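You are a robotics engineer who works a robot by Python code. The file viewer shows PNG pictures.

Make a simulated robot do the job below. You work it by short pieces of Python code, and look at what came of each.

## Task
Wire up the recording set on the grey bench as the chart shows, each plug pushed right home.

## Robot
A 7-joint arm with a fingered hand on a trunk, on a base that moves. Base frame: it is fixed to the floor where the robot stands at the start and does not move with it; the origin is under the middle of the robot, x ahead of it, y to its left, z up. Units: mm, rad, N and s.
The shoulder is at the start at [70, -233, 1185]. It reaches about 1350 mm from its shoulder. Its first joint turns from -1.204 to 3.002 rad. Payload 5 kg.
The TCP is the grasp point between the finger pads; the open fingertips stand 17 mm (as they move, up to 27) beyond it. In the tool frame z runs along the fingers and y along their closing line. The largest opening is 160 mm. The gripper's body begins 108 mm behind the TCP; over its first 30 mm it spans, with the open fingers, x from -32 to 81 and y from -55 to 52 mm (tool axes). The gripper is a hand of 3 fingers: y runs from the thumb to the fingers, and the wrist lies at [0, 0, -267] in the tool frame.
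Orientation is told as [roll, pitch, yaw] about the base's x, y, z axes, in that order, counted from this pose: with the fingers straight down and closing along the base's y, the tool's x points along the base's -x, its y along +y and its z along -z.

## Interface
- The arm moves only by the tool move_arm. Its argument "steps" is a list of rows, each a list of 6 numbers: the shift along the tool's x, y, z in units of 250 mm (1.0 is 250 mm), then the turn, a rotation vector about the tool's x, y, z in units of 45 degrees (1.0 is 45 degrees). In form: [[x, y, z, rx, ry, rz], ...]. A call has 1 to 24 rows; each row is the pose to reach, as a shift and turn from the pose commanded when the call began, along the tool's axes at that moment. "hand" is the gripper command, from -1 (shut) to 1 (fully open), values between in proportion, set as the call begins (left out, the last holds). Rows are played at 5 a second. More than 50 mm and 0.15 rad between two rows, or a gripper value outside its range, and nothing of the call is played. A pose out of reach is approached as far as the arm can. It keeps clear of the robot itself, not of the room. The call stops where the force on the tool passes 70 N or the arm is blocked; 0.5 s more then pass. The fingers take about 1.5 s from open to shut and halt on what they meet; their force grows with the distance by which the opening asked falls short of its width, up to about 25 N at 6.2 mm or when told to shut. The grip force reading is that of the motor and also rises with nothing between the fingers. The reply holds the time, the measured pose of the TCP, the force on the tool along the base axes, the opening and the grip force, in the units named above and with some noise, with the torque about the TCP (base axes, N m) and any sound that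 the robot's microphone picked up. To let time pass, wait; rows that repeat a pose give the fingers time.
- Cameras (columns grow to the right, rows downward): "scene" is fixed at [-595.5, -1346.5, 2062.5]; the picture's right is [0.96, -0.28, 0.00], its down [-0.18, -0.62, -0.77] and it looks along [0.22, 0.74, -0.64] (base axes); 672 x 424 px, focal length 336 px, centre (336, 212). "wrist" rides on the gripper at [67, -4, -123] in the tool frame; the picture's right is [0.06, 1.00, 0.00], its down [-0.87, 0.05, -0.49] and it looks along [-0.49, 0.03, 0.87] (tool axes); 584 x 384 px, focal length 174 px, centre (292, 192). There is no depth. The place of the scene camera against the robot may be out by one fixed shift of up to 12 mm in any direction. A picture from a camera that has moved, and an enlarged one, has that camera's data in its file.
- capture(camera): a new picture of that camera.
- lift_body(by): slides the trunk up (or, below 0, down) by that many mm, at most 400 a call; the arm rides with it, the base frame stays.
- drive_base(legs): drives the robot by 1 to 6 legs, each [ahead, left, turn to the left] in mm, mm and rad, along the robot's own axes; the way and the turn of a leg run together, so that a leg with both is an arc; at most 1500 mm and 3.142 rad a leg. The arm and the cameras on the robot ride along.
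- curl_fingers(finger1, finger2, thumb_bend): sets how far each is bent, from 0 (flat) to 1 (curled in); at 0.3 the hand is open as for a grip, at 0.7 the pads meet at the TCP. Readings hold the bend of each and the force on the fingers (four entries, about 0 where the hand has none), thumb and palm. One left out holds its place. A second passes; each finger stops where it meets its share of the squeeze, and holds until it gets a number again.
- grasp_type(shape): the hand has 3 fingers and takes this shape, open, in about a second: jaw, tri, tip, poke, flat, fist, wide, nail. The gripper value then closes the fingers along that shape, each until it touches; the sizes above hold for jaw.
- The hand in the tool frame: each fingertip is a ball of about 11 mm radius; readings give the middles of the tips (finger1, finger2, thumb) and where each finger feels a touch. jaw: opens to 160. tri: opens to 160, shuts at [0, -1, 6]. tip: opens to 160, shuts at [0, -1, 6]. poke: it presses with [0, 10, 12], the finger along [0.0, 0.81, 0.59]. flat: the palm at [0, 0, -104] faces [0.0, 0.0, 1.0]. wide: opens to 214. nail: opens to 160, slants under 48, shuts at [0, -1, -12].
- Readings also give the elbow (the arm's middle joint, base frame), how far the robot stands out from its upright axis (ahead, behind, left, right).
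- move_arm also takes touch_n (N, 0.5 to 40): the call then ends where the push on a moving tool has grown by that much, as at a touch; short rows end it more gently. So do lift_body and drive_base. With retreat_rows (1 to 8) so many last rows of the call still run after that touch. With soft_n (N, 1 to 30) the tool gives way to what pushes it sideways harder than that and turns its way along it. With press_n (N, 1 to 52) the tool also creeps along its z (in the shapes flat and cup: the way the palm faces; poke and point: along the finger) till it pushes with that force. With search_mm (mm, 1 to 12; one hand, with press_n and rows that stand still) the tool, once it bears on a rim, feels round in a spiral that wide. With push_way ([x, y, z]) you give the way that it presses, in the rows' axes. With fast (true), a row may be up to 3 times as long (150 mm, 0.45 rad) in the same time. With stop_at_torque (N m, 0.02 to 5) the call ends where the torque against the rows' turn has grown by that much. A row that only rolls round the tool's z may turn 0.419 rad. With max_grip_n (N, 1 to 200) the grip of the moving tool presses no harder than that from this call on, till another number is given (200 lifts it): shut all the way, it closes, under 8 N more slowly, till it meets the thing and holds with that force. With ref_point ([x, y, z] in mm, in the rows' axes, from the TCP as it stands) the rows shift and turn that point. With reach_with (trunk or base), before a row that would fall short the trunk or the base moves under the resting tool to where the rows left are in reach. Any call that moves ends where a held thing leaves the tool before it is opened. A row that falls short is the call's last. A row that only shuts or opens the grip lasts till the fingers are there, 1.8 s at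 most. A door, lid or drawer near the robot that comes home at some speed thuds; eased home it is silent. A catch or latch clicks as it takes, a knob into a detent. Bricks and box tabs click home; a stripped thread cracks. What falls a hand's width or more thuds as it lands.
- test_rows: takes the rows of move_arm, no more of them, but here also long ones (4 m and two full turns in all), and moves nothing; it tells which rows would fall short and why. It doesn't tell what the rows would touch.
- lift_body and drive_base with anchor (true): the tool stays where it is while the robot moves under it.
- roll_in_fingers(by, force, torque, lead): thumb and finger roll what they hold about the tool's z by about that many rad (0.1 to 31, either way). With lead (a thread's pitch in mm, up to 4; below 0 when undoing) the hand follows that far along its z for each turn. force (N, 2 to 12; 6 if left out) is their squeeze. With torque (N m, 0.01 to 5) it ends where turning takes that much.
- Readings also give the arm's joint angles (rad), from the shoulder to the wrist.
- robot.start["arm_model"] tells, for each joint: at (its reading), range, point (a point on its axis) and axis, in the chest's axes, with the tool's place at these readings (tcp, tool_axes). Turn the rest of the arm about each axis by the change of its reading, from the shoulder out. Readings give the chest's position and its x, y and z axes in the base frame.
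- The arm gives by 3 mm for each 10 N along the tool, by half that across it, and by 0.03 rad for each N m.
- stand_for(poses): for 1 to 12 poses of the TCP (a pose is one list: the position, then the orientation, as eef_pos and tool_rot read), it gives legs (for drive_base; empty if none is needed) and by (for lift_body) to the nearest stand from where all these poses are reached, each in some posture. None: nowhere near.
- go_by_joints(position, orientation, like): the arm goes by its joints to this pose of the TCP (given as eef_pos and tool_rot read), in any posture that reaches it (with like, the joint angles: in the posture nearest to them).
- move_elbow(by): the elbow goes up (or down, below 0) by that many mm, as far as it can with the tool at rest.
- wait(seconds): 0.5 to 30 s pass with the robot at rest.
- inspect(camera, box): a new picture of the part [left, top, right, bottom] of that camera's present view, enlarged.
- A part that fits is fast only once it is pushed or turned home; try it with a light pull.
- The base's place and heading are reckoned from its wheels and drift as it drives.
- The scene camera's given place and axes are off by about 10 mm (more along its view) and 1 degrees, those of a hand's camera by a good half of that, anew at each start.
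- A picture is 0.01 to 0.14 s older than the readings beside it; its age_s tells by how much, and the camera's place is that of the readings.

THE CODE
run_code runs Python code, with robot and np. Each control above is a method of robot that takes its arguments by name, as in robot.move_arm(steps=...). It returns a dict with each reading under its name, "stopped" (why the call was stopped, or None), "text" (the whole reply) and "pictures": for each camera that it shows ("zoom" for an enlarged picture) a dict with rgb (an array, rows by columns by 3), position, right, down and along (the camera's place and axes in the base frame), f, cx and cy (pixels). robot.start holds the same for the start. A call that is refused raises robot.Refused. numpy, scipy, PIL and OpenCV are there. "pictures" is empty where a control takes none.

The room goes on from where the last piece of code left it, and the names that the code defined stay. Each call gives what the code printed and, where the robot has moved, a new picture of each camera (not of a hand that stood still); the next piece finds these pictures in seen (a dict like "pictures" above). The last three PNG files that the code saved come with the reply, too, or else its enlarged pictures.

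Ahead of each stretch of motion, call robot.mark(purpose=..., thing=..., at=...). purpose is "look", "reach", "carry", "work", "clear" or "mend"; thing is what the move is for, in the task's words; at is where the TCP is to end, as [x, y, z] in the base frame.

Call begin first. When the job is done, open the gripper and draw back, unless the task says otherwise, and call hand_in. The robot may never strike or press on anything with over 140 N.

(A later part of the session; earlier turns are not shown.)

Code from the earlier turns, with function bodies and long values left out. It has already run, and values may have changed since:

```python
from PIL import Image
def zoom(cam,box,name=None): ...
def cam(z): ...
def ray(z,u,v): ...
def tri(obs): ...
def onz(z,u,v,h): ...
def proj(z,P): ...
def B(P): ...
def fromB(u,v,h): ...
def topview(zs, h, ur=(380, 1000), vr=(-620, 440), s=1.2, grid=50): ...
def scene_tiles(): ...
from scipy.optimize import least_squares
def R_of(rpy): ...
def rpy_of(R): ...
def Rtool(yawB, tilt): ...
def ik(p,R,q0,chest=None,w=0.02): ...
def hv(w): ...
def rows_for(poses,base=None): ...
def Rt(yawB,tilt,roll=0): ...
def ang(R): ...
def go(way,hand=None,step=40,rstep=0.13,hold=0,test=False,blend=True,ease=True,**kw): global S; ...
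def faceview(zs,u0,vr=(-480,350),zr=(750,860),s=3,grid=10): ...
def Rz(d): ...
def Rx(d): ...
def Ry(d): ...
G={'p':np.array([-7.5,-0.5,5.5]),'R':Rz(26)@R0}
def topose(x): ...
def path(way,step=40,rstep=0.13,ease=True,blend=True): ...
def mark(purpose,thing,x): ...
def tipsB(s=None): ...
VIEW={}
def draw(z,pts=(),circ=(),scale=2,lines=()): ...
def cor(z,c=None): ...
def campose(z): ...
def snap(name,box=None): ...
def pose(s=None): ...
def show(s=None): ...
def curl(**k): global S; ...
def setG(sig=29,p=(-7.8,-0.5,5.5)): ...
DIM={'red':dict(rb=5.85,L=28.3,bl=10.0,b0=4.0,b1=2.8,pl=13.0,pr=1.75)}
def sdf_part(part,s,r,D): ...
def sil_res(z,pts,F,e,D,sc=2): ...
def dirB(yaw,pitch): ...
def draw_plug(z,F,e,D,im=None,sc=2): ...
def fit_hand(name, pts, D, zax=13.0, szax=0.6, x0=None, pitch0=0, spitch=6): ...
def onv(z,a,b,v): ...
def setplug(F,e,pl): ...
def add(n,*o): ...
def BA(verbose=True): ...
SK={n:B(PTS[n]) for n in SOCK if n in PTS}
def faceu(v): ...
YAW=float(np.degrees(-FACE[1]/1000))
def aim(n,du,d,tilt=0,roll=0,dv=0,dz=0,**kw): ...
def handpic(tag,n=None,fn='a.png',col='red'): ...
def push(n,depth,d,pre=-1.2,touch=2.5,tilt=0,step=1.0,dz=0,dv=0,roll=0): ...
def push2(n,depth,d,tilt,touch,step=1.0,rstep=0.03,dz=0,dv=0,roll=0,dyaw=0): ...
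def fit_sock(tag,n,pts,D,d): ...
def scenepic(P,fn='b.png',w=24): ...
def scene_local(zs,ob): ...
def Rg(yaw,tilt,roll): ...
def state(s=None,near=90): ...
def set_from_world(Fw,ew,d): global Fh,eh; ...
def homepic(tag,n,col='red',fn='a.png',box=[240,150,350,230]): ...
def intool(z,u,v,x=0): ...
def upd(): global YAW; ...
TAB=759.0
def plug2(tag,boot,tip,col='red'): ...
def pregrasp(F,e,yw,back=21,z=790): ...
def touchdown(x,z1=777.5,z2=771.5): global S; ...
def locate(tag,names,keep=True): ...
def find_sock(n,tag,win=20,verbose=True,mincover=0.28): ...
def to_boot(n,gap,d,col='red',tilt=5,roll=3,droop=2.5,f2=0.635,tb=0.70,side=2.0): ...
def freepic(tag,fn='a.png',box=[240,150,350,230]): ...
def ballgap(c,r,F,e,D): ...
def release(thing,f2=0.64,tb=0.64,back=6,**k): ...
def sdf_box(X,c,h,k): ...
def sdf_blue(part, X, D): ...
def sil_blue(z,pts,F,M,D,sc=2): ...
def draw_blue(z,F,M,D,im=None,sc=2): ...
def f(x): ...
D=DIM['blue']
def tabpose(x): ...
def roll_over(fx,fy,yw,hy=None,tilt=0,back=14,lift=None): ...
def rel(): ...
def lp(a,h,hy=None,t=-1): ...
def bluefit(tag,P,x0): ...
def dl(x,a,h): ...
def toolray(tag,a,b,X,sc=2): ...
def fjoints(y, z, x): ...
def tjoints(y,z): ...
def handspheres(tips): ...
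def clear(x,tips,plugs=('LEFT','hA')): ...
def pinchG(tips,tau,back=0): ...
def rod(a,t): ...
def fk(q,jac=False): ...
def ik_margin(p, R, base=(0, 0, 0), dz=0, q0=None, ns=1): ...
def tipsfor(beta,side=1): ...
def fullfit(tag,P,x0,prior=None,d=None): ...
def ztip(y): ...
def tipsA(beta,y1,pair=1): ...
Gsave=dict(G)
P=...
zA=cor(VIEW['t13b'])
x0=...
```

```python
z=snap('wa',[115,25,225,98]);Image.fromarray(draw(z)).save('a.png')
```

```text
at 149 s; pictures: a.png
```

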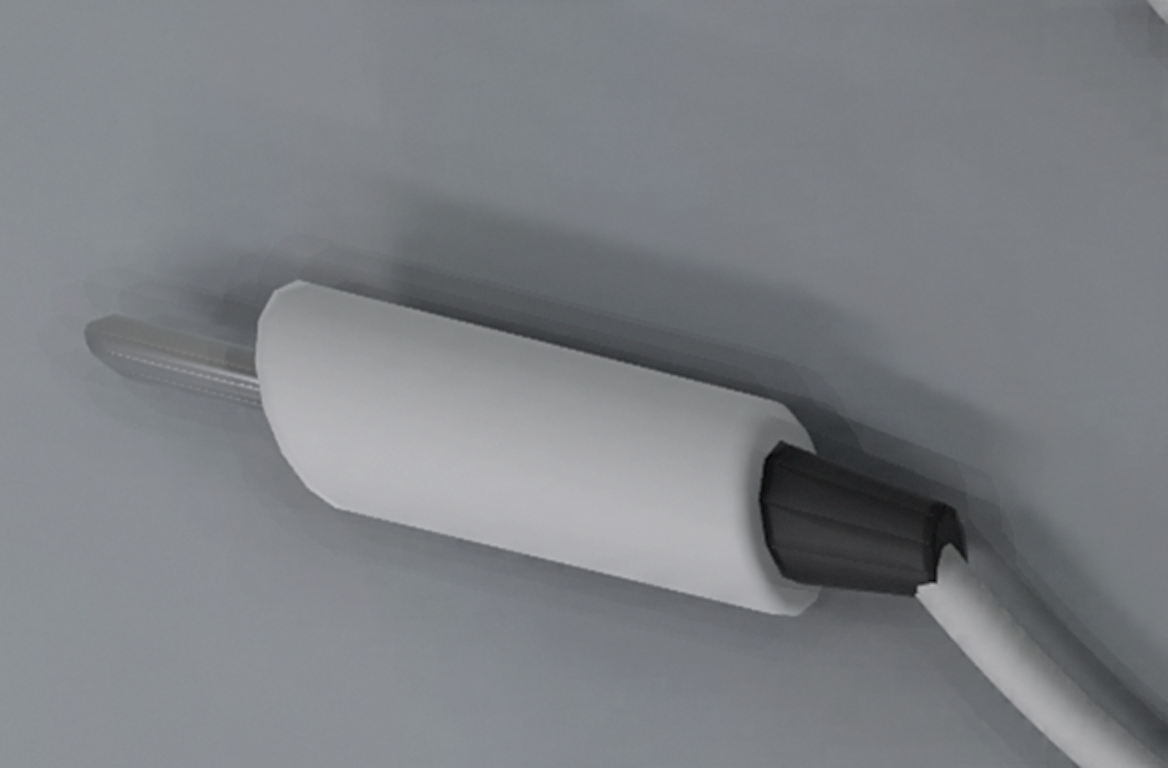

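```python
def fitdims(tag,P,x0,D0,keys=('rb','L','bl','b0','b1','pl','pr'),fn='b.png'):
    z=cor(VIEW[tag])
    def un(x):
        Dn=dict(D0);Dn.update(zip(keys,x[3:]));return fromB(x[0],x[1],TAB+Dn['rb']),dirB(x[2],0),Dn
    s=least_squares(lambda x:np.r_[sil_res(z,P,*un(x))/0.1,(x[3:]-[D0[k] for k in keys])/3],list(x0)+[D0[k] for k in keys],jac='3-point')
    F,e_,Dn=un(s.x);Dn={k:round(float(v),2) for k,v in Dn.items()};print(s.x[:3],Dn,'rms',np.sqrt(np.mean(s.fun**2))*0.1)
    Image.fromarray(draw_plug(z,F,e_,Dn)).save(fn);return s.x[:3],Dn
P={'body':[(300,280),(500,330),(770,400),(800,420),(273,291),(256,350),(264,415),(300,478),(340,508),(550,560),(780,613),(812,603)],'pin':[(86,335),(115,316),(180,332),(250,347),(120,375),(190,390),(255,404)],'boot':[(830,462),(945,502),(966,550),(830,586),(910,595)]}
xw,DIM['white']=fitdims('wa',P,[565,305,85],dict(DIM['red'],rb=6.7,L=30))
```

```text
[556.54 302.21 102.55] {'rb': 5.98, 'L': 28.73, 'bl': 9.96, 'b0': 3.72, 'b1': 2.75, 'pl': 13.4, 'pr': 1.53} rms 0.06497255472764922
at 149 s; pictures: b.png
```

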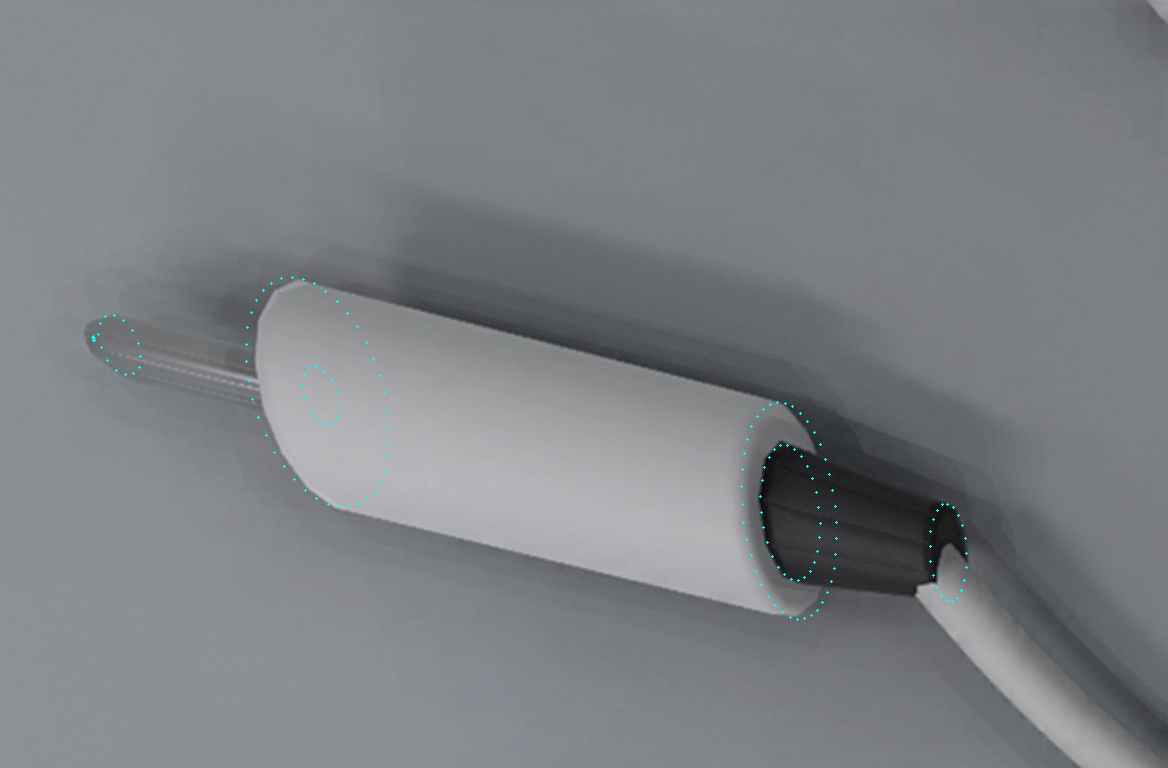

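```python
DIM['white']=dict(DIM['red'])
setG(33,(-7.7,-0.3,5.4))
F=np.array([xw[0],xw[1],765]);yw=xw[2];e=np.array([np.cos(np.radians(yw)),np.sin(np.radians(yw)),0])
xg=pregrasp(F,e,yw,back=21,z=793)
mark('reach','white plug',[*xg[:2],774,*xg[3:]])
x=state(near=150)
go([[x[0],x[1],800,x[3]-4,0,0]],step=12,ease=False)
curl(finger1=0.45,finger2=0.65,thumb_bend=0.65)
go([[535,225,803,135,0,0],xg],step=35)
z=snap('wb',[240,140,350,220]);Image.fromarray(draw_plug(cor(z),fromB(*F),dirB(yw,0),DIM['white'])).save('a.png')
```

```text
t 150.5 | state [515.89 172.15 799.17 164.52  -0.19  -0.04] | F [ 0.95 -0.32  0.5 ] T [ 0.03 -0.01  0.01] | ff [0.1, 0.0, 0.1, 0.0, 0.0, 0.0] tips [[15.1, 50.8, 5.5], [-15.3, 25.9, 7.0], [-1.1, -7.2, 3.3]] bend [0.5, 0.62, 0.71]
t 151.3 | state [515.84 172.12 799.34 164.55  -0.2   -0.06] | F [0.1  0.66 0.2 ] T [ 0.01  0.   -0.01] | ff [0.0, 0.1, 0.0, 0.0, 0.0, 0.1] tips [[14.8, 60.3, 6.6], [-15.1, 20.1, 6.0], [0.1, -21.9, 5.1]] bend [0.45, 0.66, 0.65]
   > mean force: [-0.01, 0.01, 0.02]
t 153.8 | state [560.64 282.19 793.48 102.58   0.02   0.2 ] | F [-0.32  0.32  0.1 ] T [-0.03  0.    0.01] | ff [0.0, 0.0, 0.0, 0.1, 0.0, 0.0] tips [[14.8, 60.3, 6.6], [-15.1, 20.1, 6.0], [0.1, -21.9, 5.1]] bend [0.45, 0.66, 0.65]
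at 154 s; pictures: scene, wrist, a.png
```

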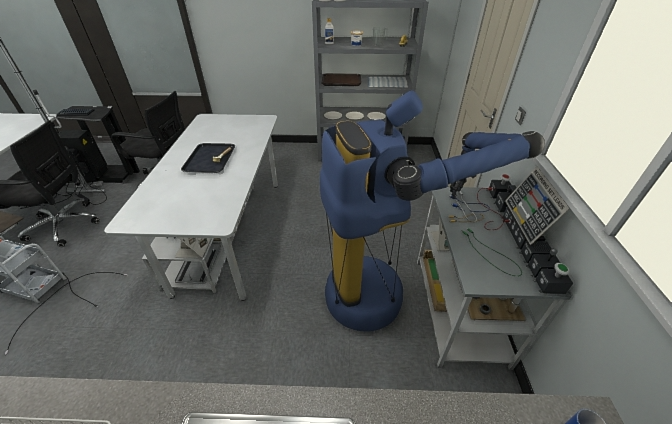

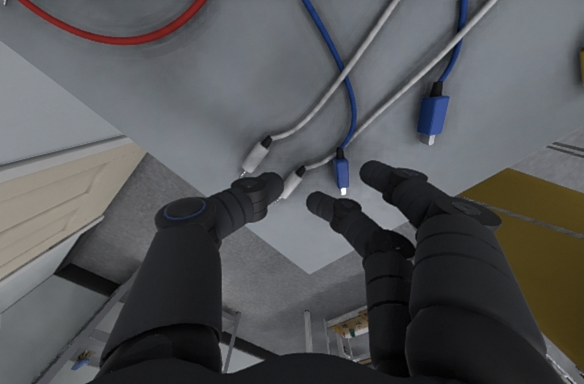

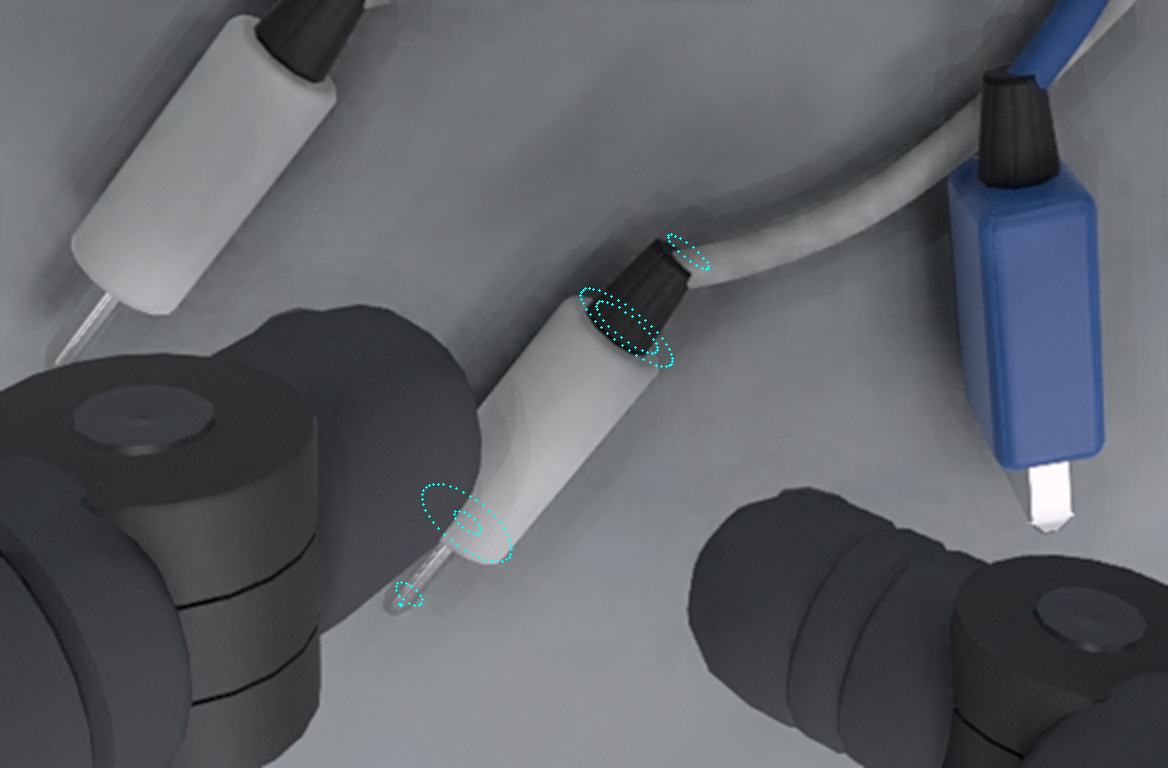

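```python
def tabfit(tag,P,x0,col):
    z=cor(VIEW[tag]);Dn=DIM[col]
    un=lambda x:(fromB(x[0],x[1],TAB+Dn['rb']),dirB(x[2],0))
    s=least_squares(lambda x:sil_res(z,P,*un(x),Dn),x0,jac='3-point');F,e_=un(s.x)
    print(tag,col,s.x,'res',s.fun.round(2));return B(F),B(e_),s.x[2]
P2={'body':[(73,240),(150,125),(228,20),(335,100),(255,205),(172,310),(110,290)],'pin':[(55,355),(100,297),(118,302)],'boot':[(275,8),(362,10),(335,62)]}
w2=tabfit('wb',P2,[597,310,95],'white')
P={'body':[(570,297),(525,347),(480,403),(657,378),(590,452),(512,545),(490,562),(460,553)],'pin':[(384,602),(395,614),(415,602),(445,555)],'boot':[(657,240),(625,270),(691,277),(672,318)]}
F,e,yw=tabfit('wb',P,xw,'white')
xg=pregrasp(F,e,yw,back=21);print(xg)
touchdown(xg)
curl(finger2=0.73,thumb_bend=0.73)
x=state();mark('carry','white plug to hub C',[SK['hC'][0]-8,SK['hC'][1],801,0,0,0])
go([[x[0],x[1],x[2]+24,x[3],0,0]],step=8)
z=snap('wc',[240,150,350,230]);Image.fromarray(draw(z)).save('a.png')
```

```text
wb white [599.9  308.32  99.7 ] res [ 0.47  0.51  0.23  0.07  0.02  0.05  0.03 -0.45 -0.96 -0.85 -0.24  0.11
  0.21]
wb white [557.02 303.49 102.22] res [ 0.06  0.31  0.33  0.45  0.13  0.2   0.13 -0.09 -0.17  0.24  0.2  -0.57
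  0.02  0.01 -0.26  0.3 ]
[np.float64(561.4675828397451), np.float64(282.9619526668929), 790, np.float64(102.22092812426962), 0, 0]
t 156.8 | state [560.49 282.27 771.94 102.22  -0.04  -0.15] | F [ 0.03 -0.09  1.7 ] T [ 0.03 -0.01  0.03] | ff [0.0, 0.0, 0.0, 0.0, 1.5, 0.1] tips [[14.8, 60.3, 6.6], [-15.1, 20.1, 6.0], [0.1, -21.9, 5.1]] bend [0.45, 0.66, 0.65]
   > touch: [-, -, [-2.2, -25.4, 19.1]]
   > stopped in row 7: the force on the tool changed by as much as was asked; the commanded pose now lies on the row's line, as far along as the tool got
t 158.0 | state [562.88 282.47 773.69 102.2    0.12   0.21] | F [-0.76 -0.25  0.2 ] T [-0.02  0.03  0.  ] | ff [0.0, 8.6, 0.0, 0.0, 8.1, 0.1] tips [[15.0, 61.1, 6.6], [-15.2, 8.0, 3.9], [-0.2, -9.3, 3.1]] bend [0.45, 0.71, 0.71]
   > mean force: [-0.23, -0.19, 0.72]
   > touch: [-, [-8.8, 3.8, 14.7], [-3.7, -3.6, 9.4]]
t 159.4 | state [561.08 283.47 795.69 102.15   0.16   0.15] | F [ 0.06 -0.19  0.1 ] T [ 0.03 -0.03 -0.03] | ff [0.0, 9.0, 0.0, 0.0, 8.5, 0.0] tips [[15.0, 61.1, 6.6], [-15.2, 8.0, 3.9], [-0.2, -9.3, 3.1]] bend [0.45, 0.71, 0.71]
   > touch: [-, [-8.8, 4.5, 14.8], [-4.2, -4.7, 9.2]]
at 159 s; pictures: scene, wrist, a.png
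```

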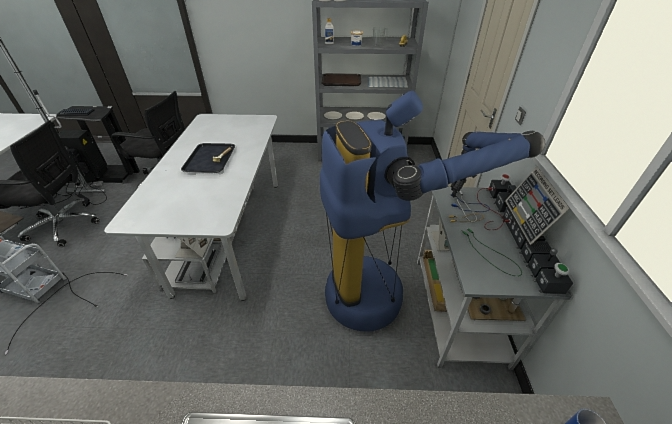

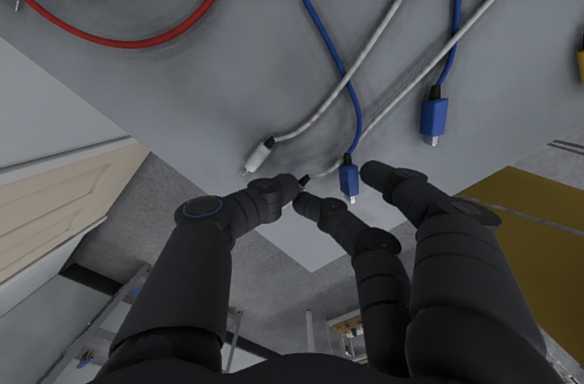

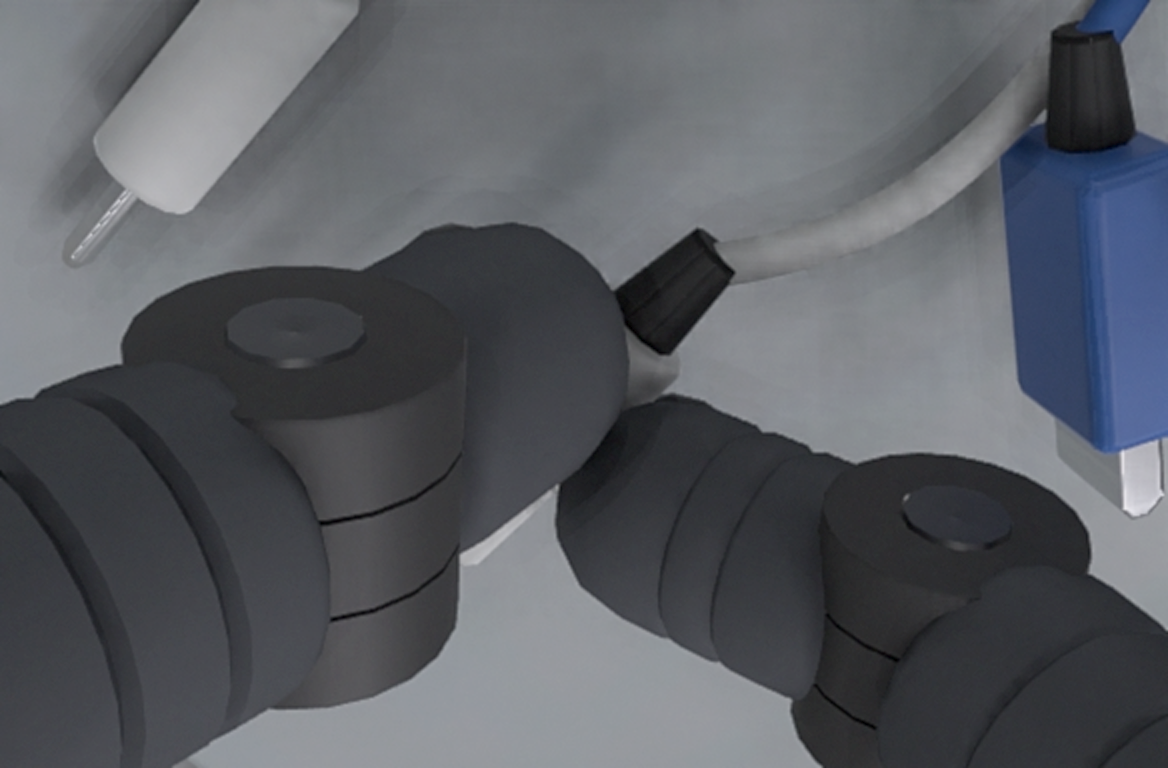

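```python
P={'body':[(476,563),(510,532),(552,491),(679,370),(664,394),(464,558)],'boot':[(620,288),(660,257),(697,229),(733,272),(702,314),(673,349),(715,243)]}
Fh,eh,im=fit_hand('wc',P,DIM['white'],zax=15.2,szax=0.3,pitch0=0,spitch=1);Image.fromarray(im).save('a.png')
setplug(Fh,eh,DIM['white']['pl']);x=state();print(x)
k=SK['hC']
go([[x[0]+55,x[1]-5,x[2]+6,x[3]-12,0,0],[665,200,825,60,0,0],[700,0,830,15,0,0],[735,k[1],815,YAW,0,0],[k[0]-9,k[1],k[2],YAW,0,0]],step=38,hold=1)
d=locate('wd',['hCAM','hB','hC','hP','POW'])
handpic('wdp','hC',fn='b.png',col='white')
```

```text
front [-24.2  -13.61  15.19] skew,pitch [38.93  0.09] sd [0.22 0.16 0.37 0.46 0.81] tip [-34.39 -21.85  15.17] res [ 0.24 -0.07 -0.18 -0.09  0.36 -0.22 -0.09  0.01  0.12 -0.13  0.05 -0.03
 -0.06]
finger2 behind front 20.56690251947677 thumb 21.36478667467018 axis dist [np.float64(15.896419580623236), np.float64(16.866245224980773)]
G tip [-34.39 -21.85  15.17] skew 38.92675268805923 pitch 0.09427979695672123
[557.32 317.6  786.01  96.23   0.24   0.17]
t 163.5 | state [ 788.14 -112.15  803.01    0.52    0.48   -0.5 ] | F [-0.66  0.73 -0.5 ] T [ 0.01 -0.01  0.01] | ff [0.0, 8.9, 0.0, 0.1, 8.4, 0.0] tips [[15.0, 61.1, 6.6], [-15.7, 7.0, 4.4], [-0.2, -9.3, 3.1]] bend [0.45, 0.71, 0.71]
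   > touch: [-, [-9.9, 4.3, 14.9], [-4.0, -4.0, 9.1]]
   hCAM offset v,z [3.06 3.54] cover 0.11
   hB offset v,z [ 0.73 -1.41] cover 0.67
   hC offset v,z [ 0.71 -1.12] cover 0.33
   hP offset v,z [-0.04 -1.25] cover 0.81
   POW offset v,z [-1.35 -1.56] cover 1.0
pose correction [ 1.01  0.15 -0.19] res(sig) [ 0.31  0.39 -0.48 -0.61 -0.24 -0.22  0.13  0.75] => ref [ 789.15 -112.    802.82]
at 163 s; pictures: scene, wrist, a.png, b.png
```

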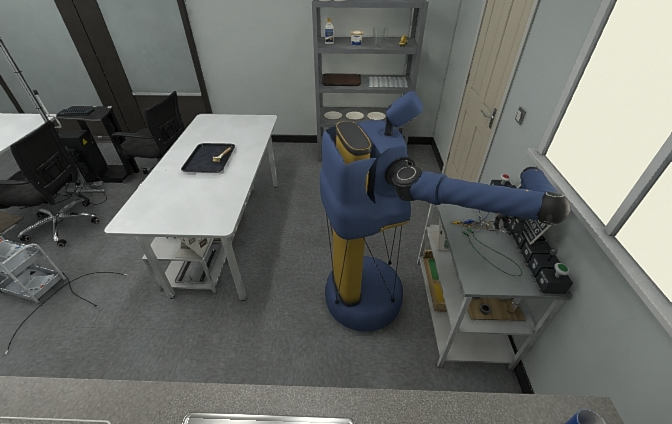

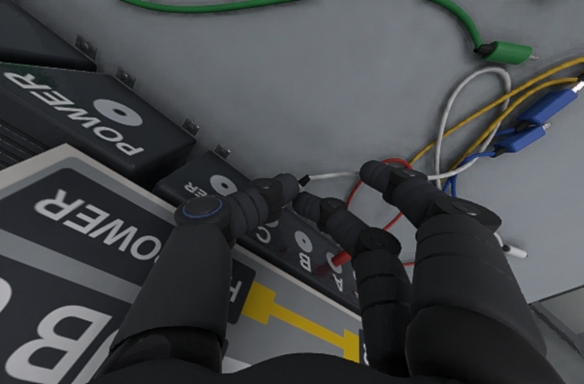

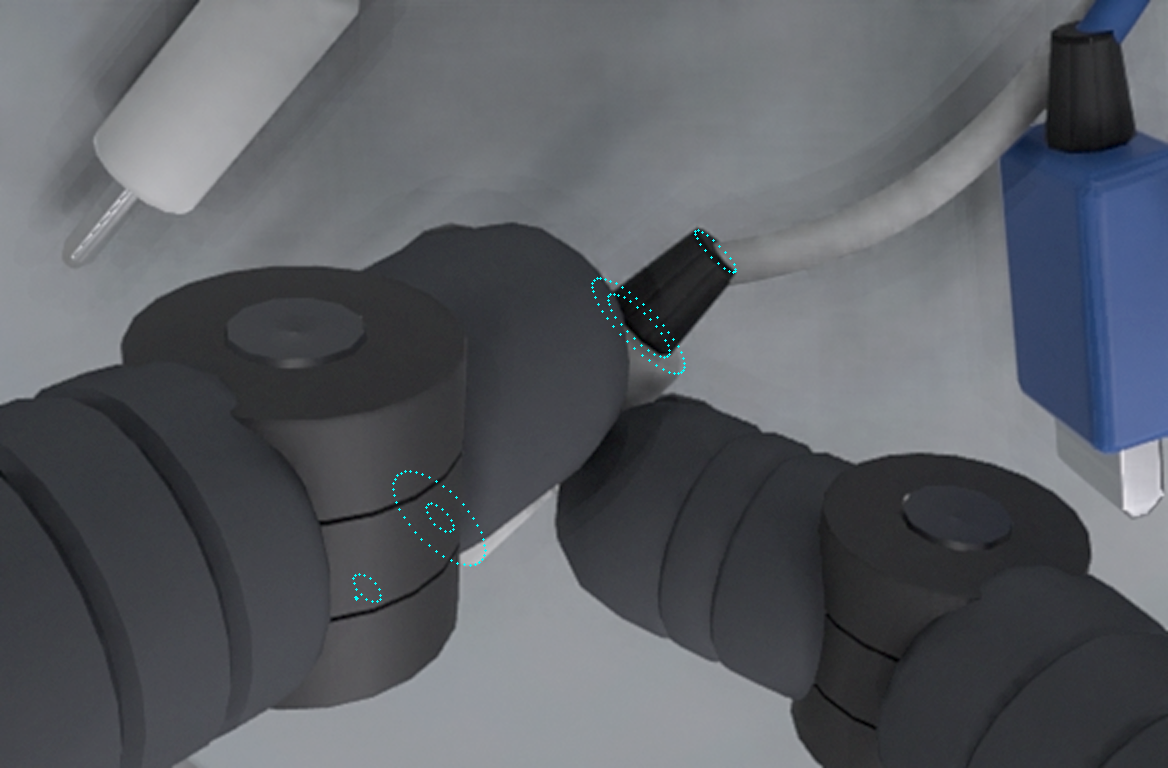

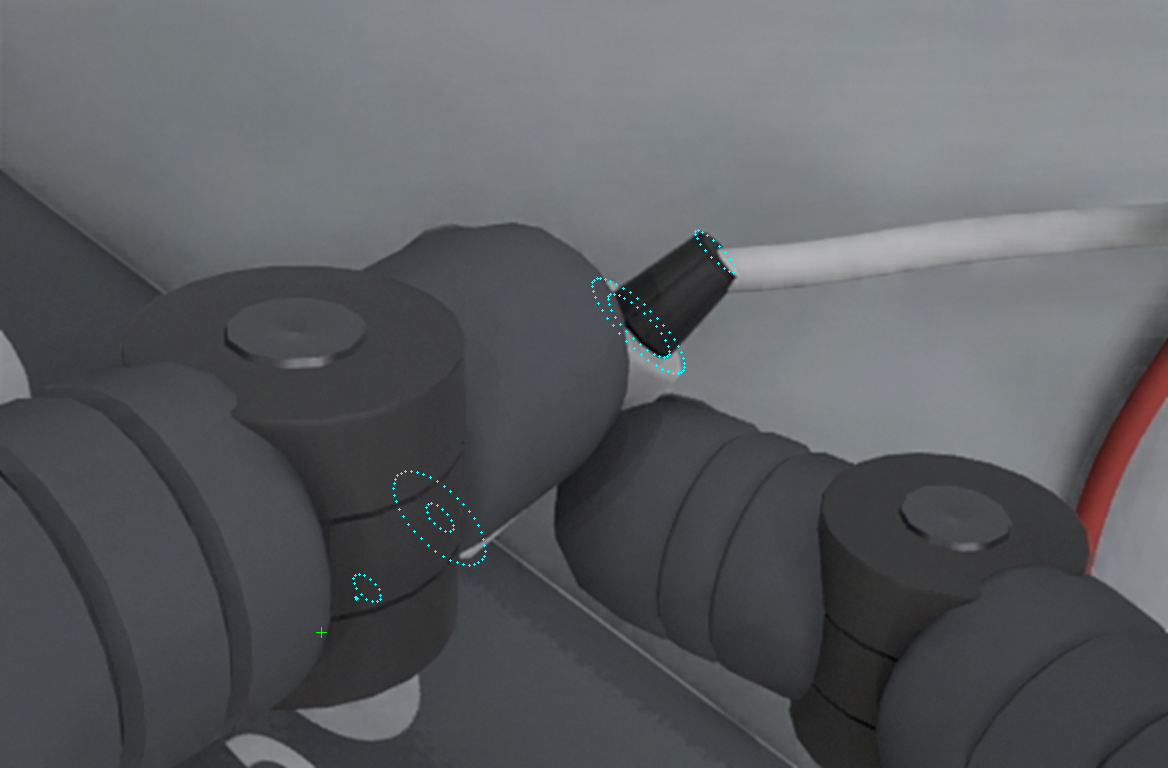

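```python
zs=scenepic([600,20,762],'a.png',w=56)
z=snap('we',[400,20,584,280]);Image.fromarray(draw(z,scale=2)).save('b.png')
z2=snap('wdp2',[270,190,310,217]);Image.fromarray(draw(z2,scale=2)).save('c.png')
```

```text
at 163 s; pictures: a.png, b.png, c.png
```

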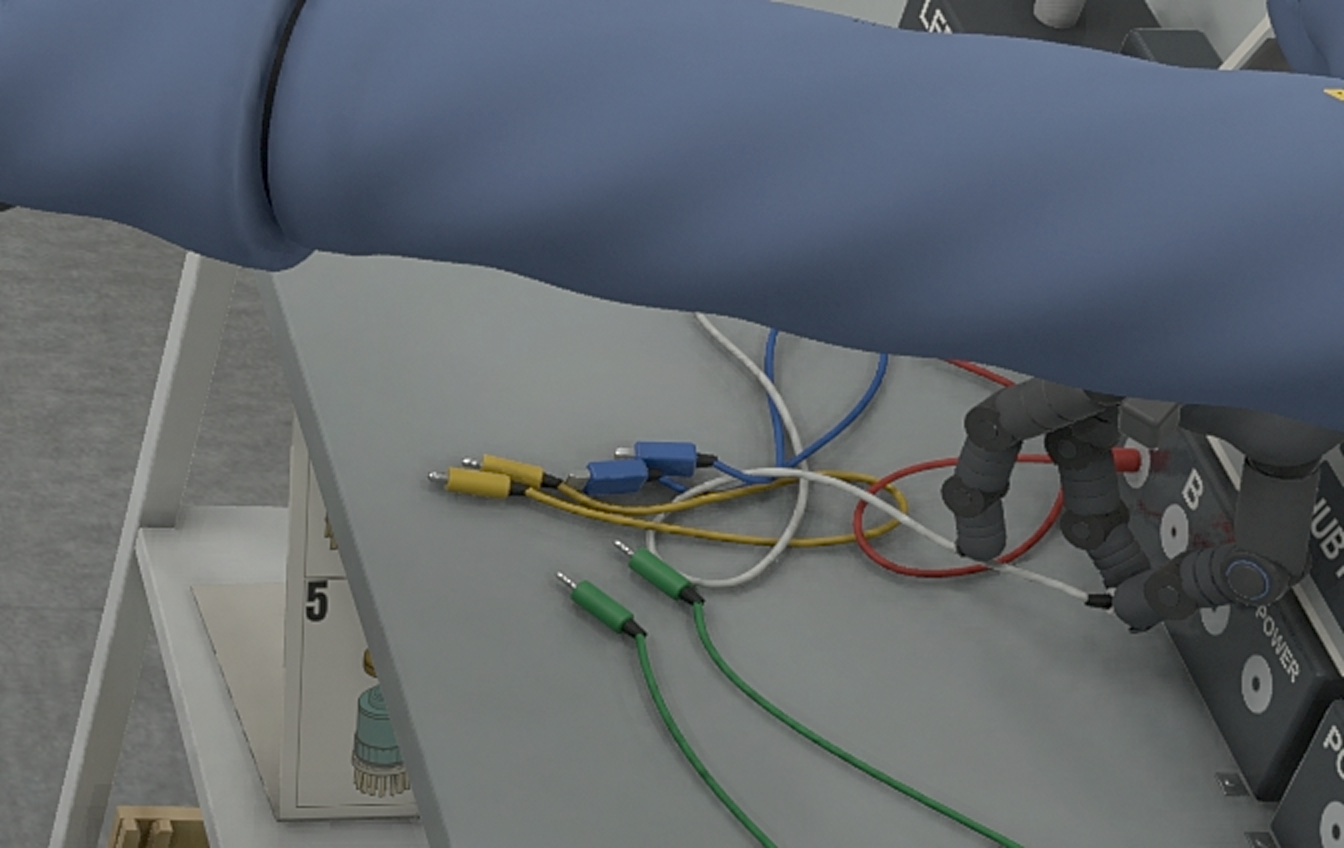

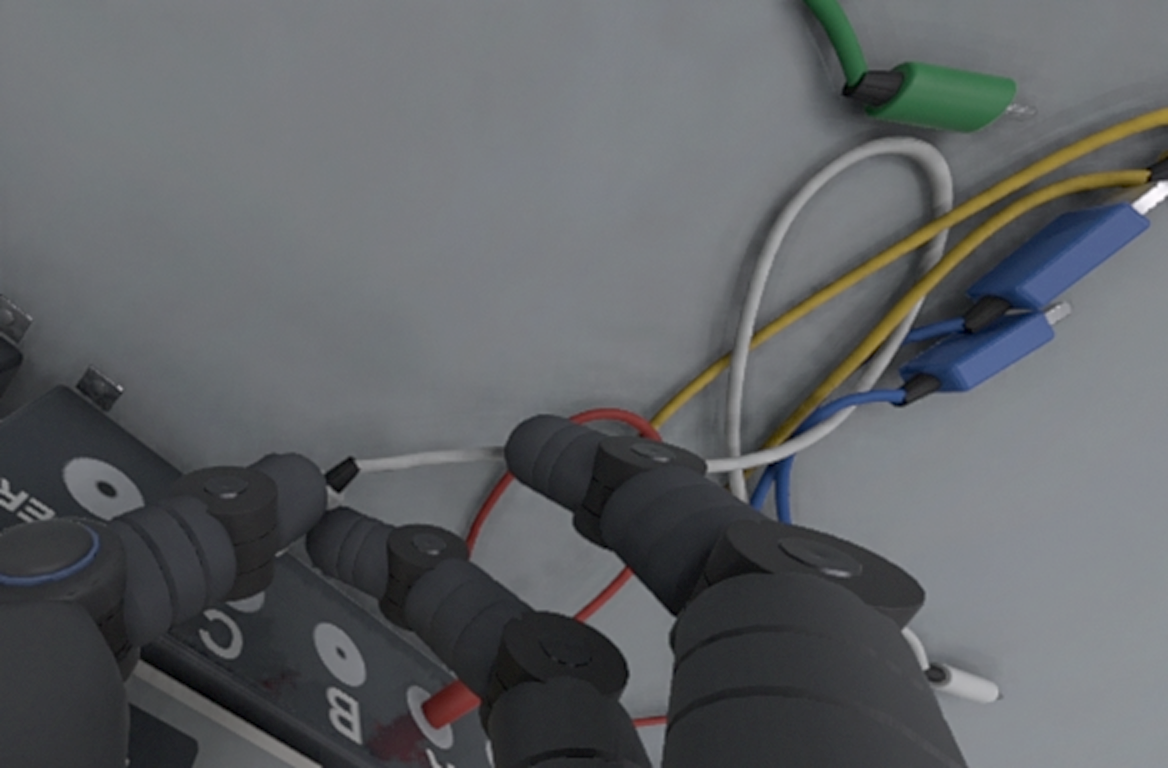

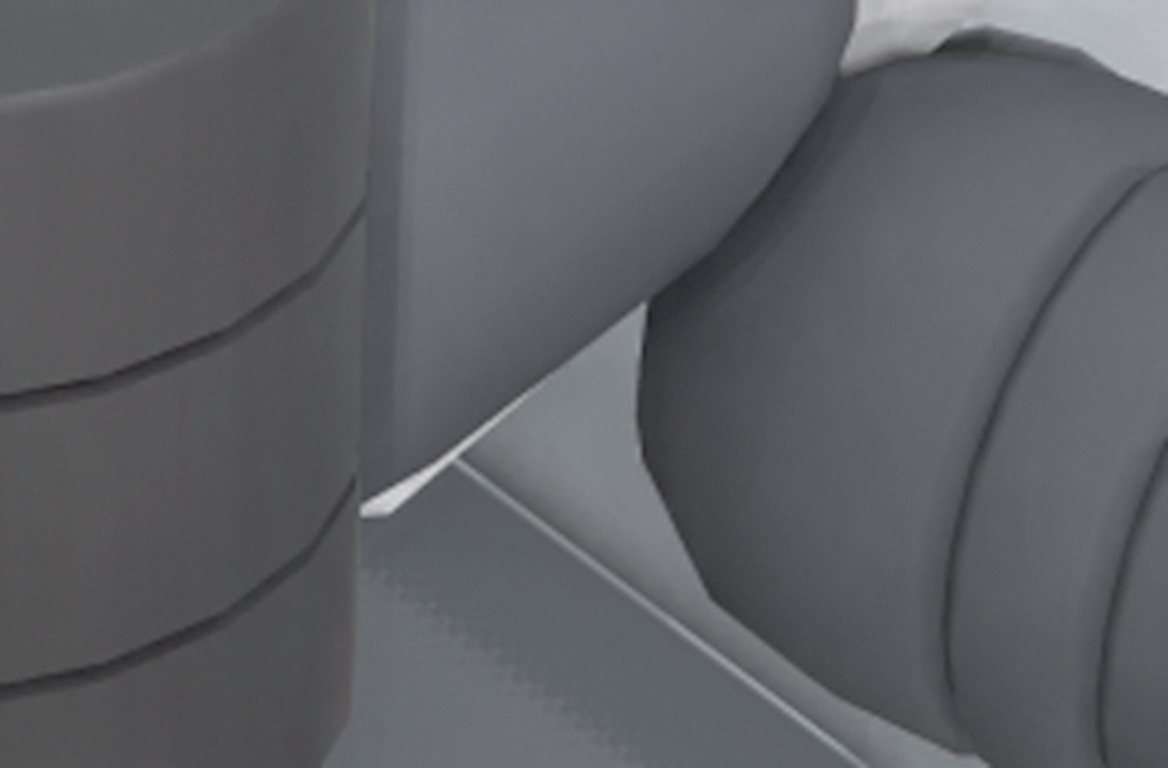

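```python
def conv(tagA,tagB,pts):
    a,b=VIEW[tagA],VIEW[tagB];out=[]
    for x_,y_ in pts:
        o,dd=ray(a,x_/2,y_/2);out.append(tuple(proj(b,o+dd*100)*2))
    return out
P={'body':conv('wdp2','wdp',[(395,512),(455,460),(525,400),(365,516)])+[(676,375),(662,393)],'boot':[(620,289),(660,259),(697,231),(737,277),(703,318),(672,353),(717,247)]}
Fh,eh,im=fit_hand('wdp',P,DIM['white'],zax=15.2,szax=0.3,pitch0=0,spitch=1,x0=[-24,-14,15,39,0]);Image.fromarray(im).save('a.png')
setplug(Fh,eh,DIM['white']['pl']);print(state())
aim('hC',-2.5,d,step=3,hold=1)
d=locate('wf',['hB','hC','hP','POW'])
handpic('wfp','hC',fn='b.png',col='white')
```

```text
front [-23.75 -14.34  15.07] skew,pitch [40.74  0.18] sd [0.24 0.16 0.41 0.47 0.92] tip [-33.67 -22.88  15.03] res [ 0.03 -0.06 -0.02 -0.   -0.11  0.17 -0.06  0.11  0.28  0.1   0.16  0.07
 -0.07]
finger2 behind front 19.98700937542303 thumb 21.089764857779546 axis dist [np.float64(15.308911063471516), np.float64(16.683095067084977)]
G tip [-33.67 -22.88  15.03] skew 40.7383872406394 pitch 0.17919595419398684
[ 788.24 -113.41  803.16   -1.29    0.58   -0.49]
t 164.6 | state [ 792.24 -110.04  800.7     0.53   -0.27    0.35] | F [0.6  0.73 0.4 ] T [ 0.01 -0.02  0.01] | ff [0.0, 9.1, 0.0, 0.0, 8.4, 0.1] tips [[15.0, 61.1, 6.6], [-15.7, 7.0, 4.4], [-0.2, -9.3, 3.1]] bend [0.45, 0.71, 0.71]
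   > touch: [-, [-8.4, 3.9, 15.6], [-4.0, -5.2, 9.7]]
   hB offset v,z [ 1.33 -1.68] cover 0.61
   hP offset v,z [ 0.05 -1.11] cover 0.75
   POW offset v,z [-1.22 -1.65] cover 0.72
pose correction [ 0.93  0.06 -0.14] res(sig) [-0.37  0.21  0.03 -0.49 -0.09  0.69] => ref [ 793.17 -109.97  800.57]
at 165 s; pictures: scene, wrist, a.png, b.png
```

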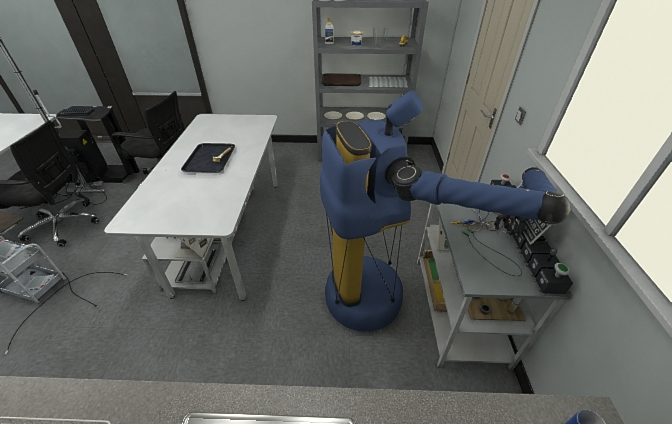

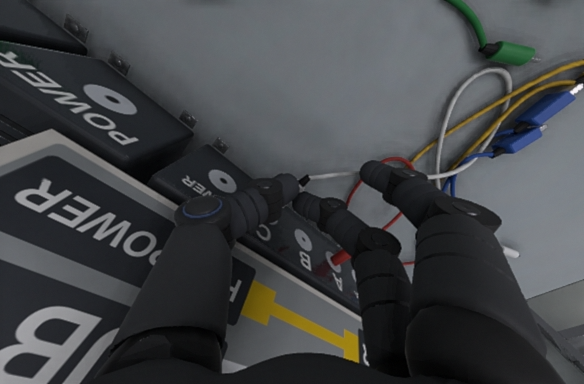

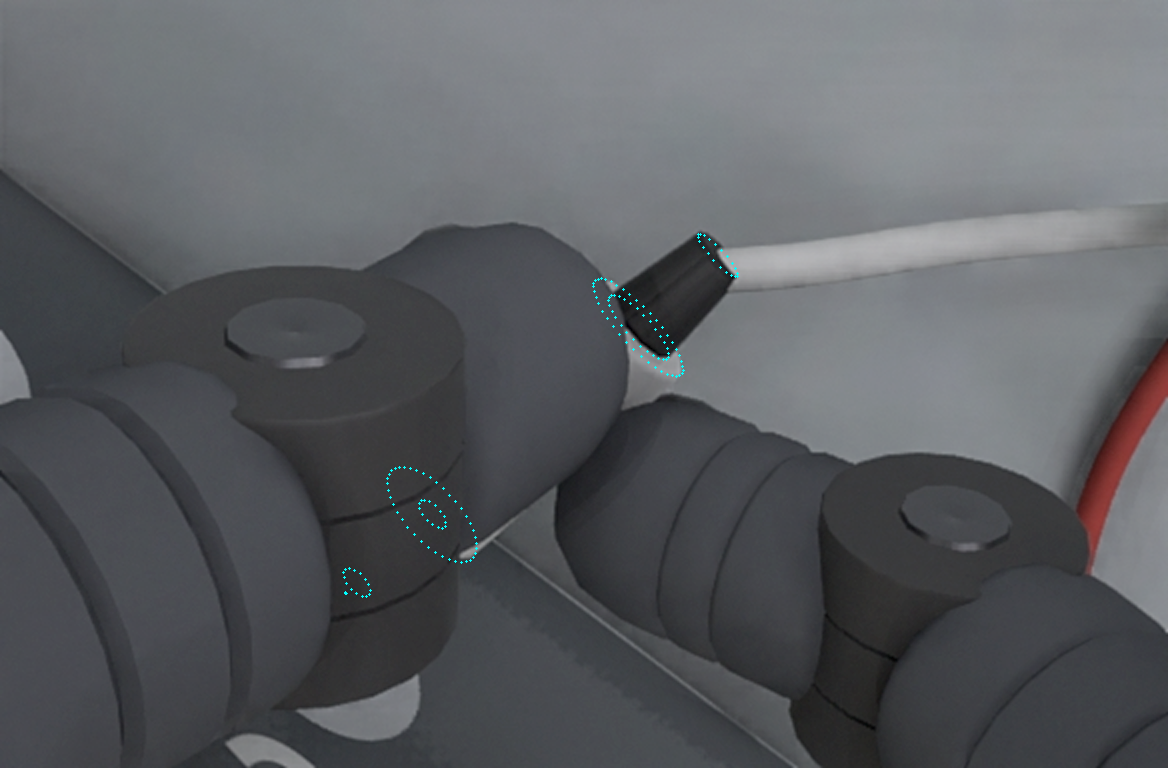

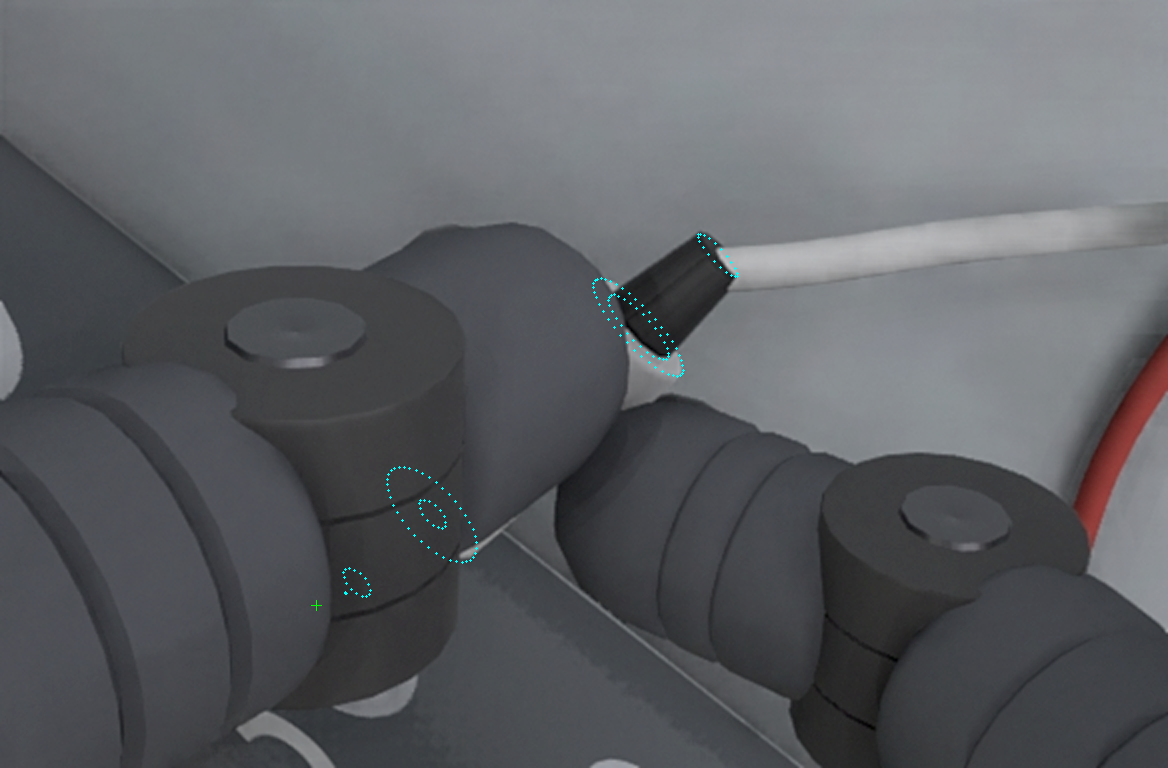

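```python
mark('work','white plug into hub C',[SK['hC'][0]+4,SK['hC'][1],801,0,0,0])
push('hC',5.5,d,pre=-1.5,touch=2.5,step=0.9,dz=0.3)
d=locate('wg',['hB','hP','POW'])
handpic('wgp','hC',fn='a.png',col='white')
zs=scenepic([775,-111,800],'b.png',w=14)
```

```text
t 167.4 | state [ 800.42 -111.59  799.2     0.43    0.22   -0.14] | F [-1.01  0.19 -0.3 ] T [-0.01  0.06  0.  ] | ff [0.0, 8.7, 0.1, 0.0, 7.6, 0.1] tips [[15.0, 61.1, 6.6], [-15.7, 7.0, 4.4], [-0.2, -9.3, 3.1]] bend [0.45, 0.71, 0.71]
   > touch: [-, [-9.6, 4.6, 14.6], [-4.4, -4.6, 9.9]]
   > stopped in row 11: the force on the tool changed by as much as was asked; the commanded pose now lies on the row's line, as far along as the tool got
   hB offset v,z [-0.37 -2.38] cover 0.89
   hP offset v,z [-0.73 -1.97] cover 1.0
   POW offset v,z [-1.68 -2.24] cover 1.0
pose correction [0.58 0.91 1.1 ] res(sig) [ 0.5   0.98 -0.37 -0.58  0.06  0.41] => ref [ 801.01 -110.68  800.3 ]
at 167 s; pictures: scene, wrist, a.png, b.png
```

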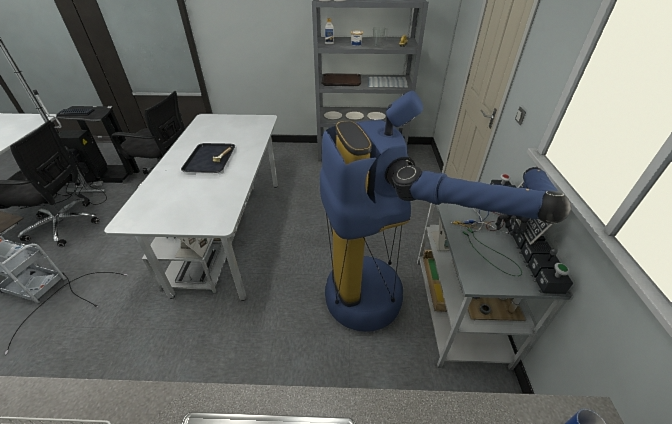

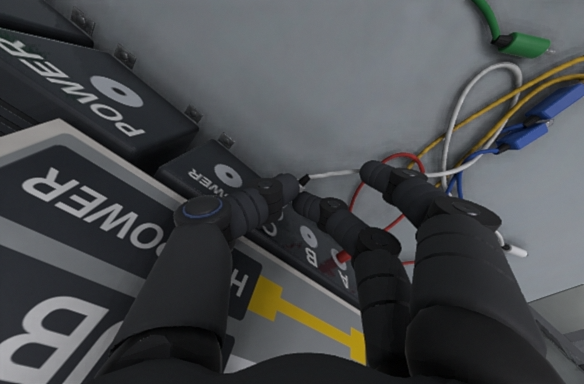

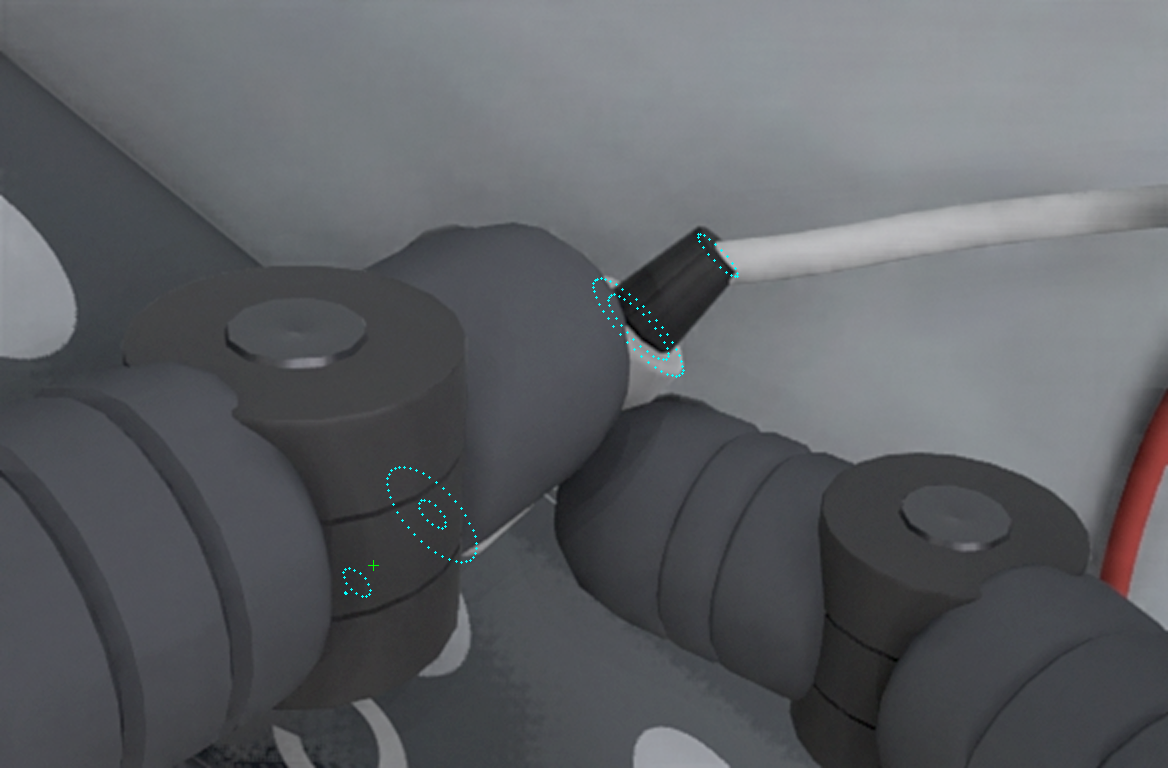

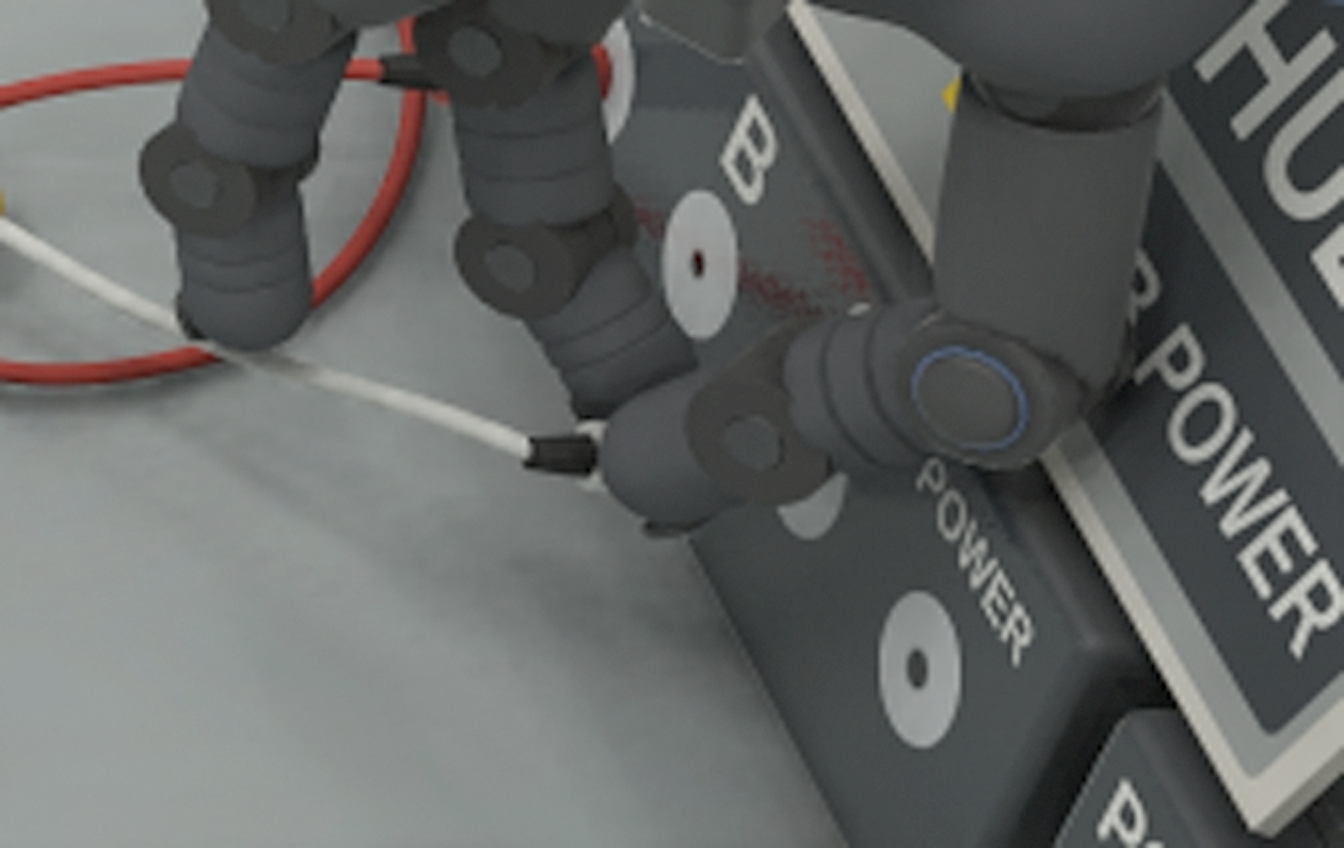

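```python
curl(finger2=0.655,thumb_bend=0.655)
d=locate('wh',['hB','hP','POW'])
z=snap('whp',[240,150,350,230]);Image.fromarray(draw(z)).save('a.png')
```

```text
t 168.7 | state [ 799.91 -110.63  805.33   -0.08    1.13   -0.47] | F [-7.15 -1.94  6.1 ] T [-0.12 -0.34 -0.28] | ff [0.0, 0.0, 0.0, 0.0, 8.8, 0.0] tips [[15.0, 61.1, 6.6], [-15.6, 19.9, 4.7], [0.0, -20.3, 6.1]] bend [0.45, 0.66, 0.66]
   > mean force: [-7.3, 3.85, 3.03]
   > touch: [-, -, [-9.1, -47.5, -22.4]]
   hB offset v,z [0.99 0.55] cover 1.0
   hP offset v,z [1.1  0.96] cover 0.72
   POW offset v,z [0.67 0.57] cover 1.0
pose correction [ 0.03 -0.87 -0.75] res(sig) [-0.13  0.19 -0.36 -0.92  0.23  0.44] => ref [ 799.94 -111.51  804.58]
at 169 s; pictures: scene, wrist, a.png
```

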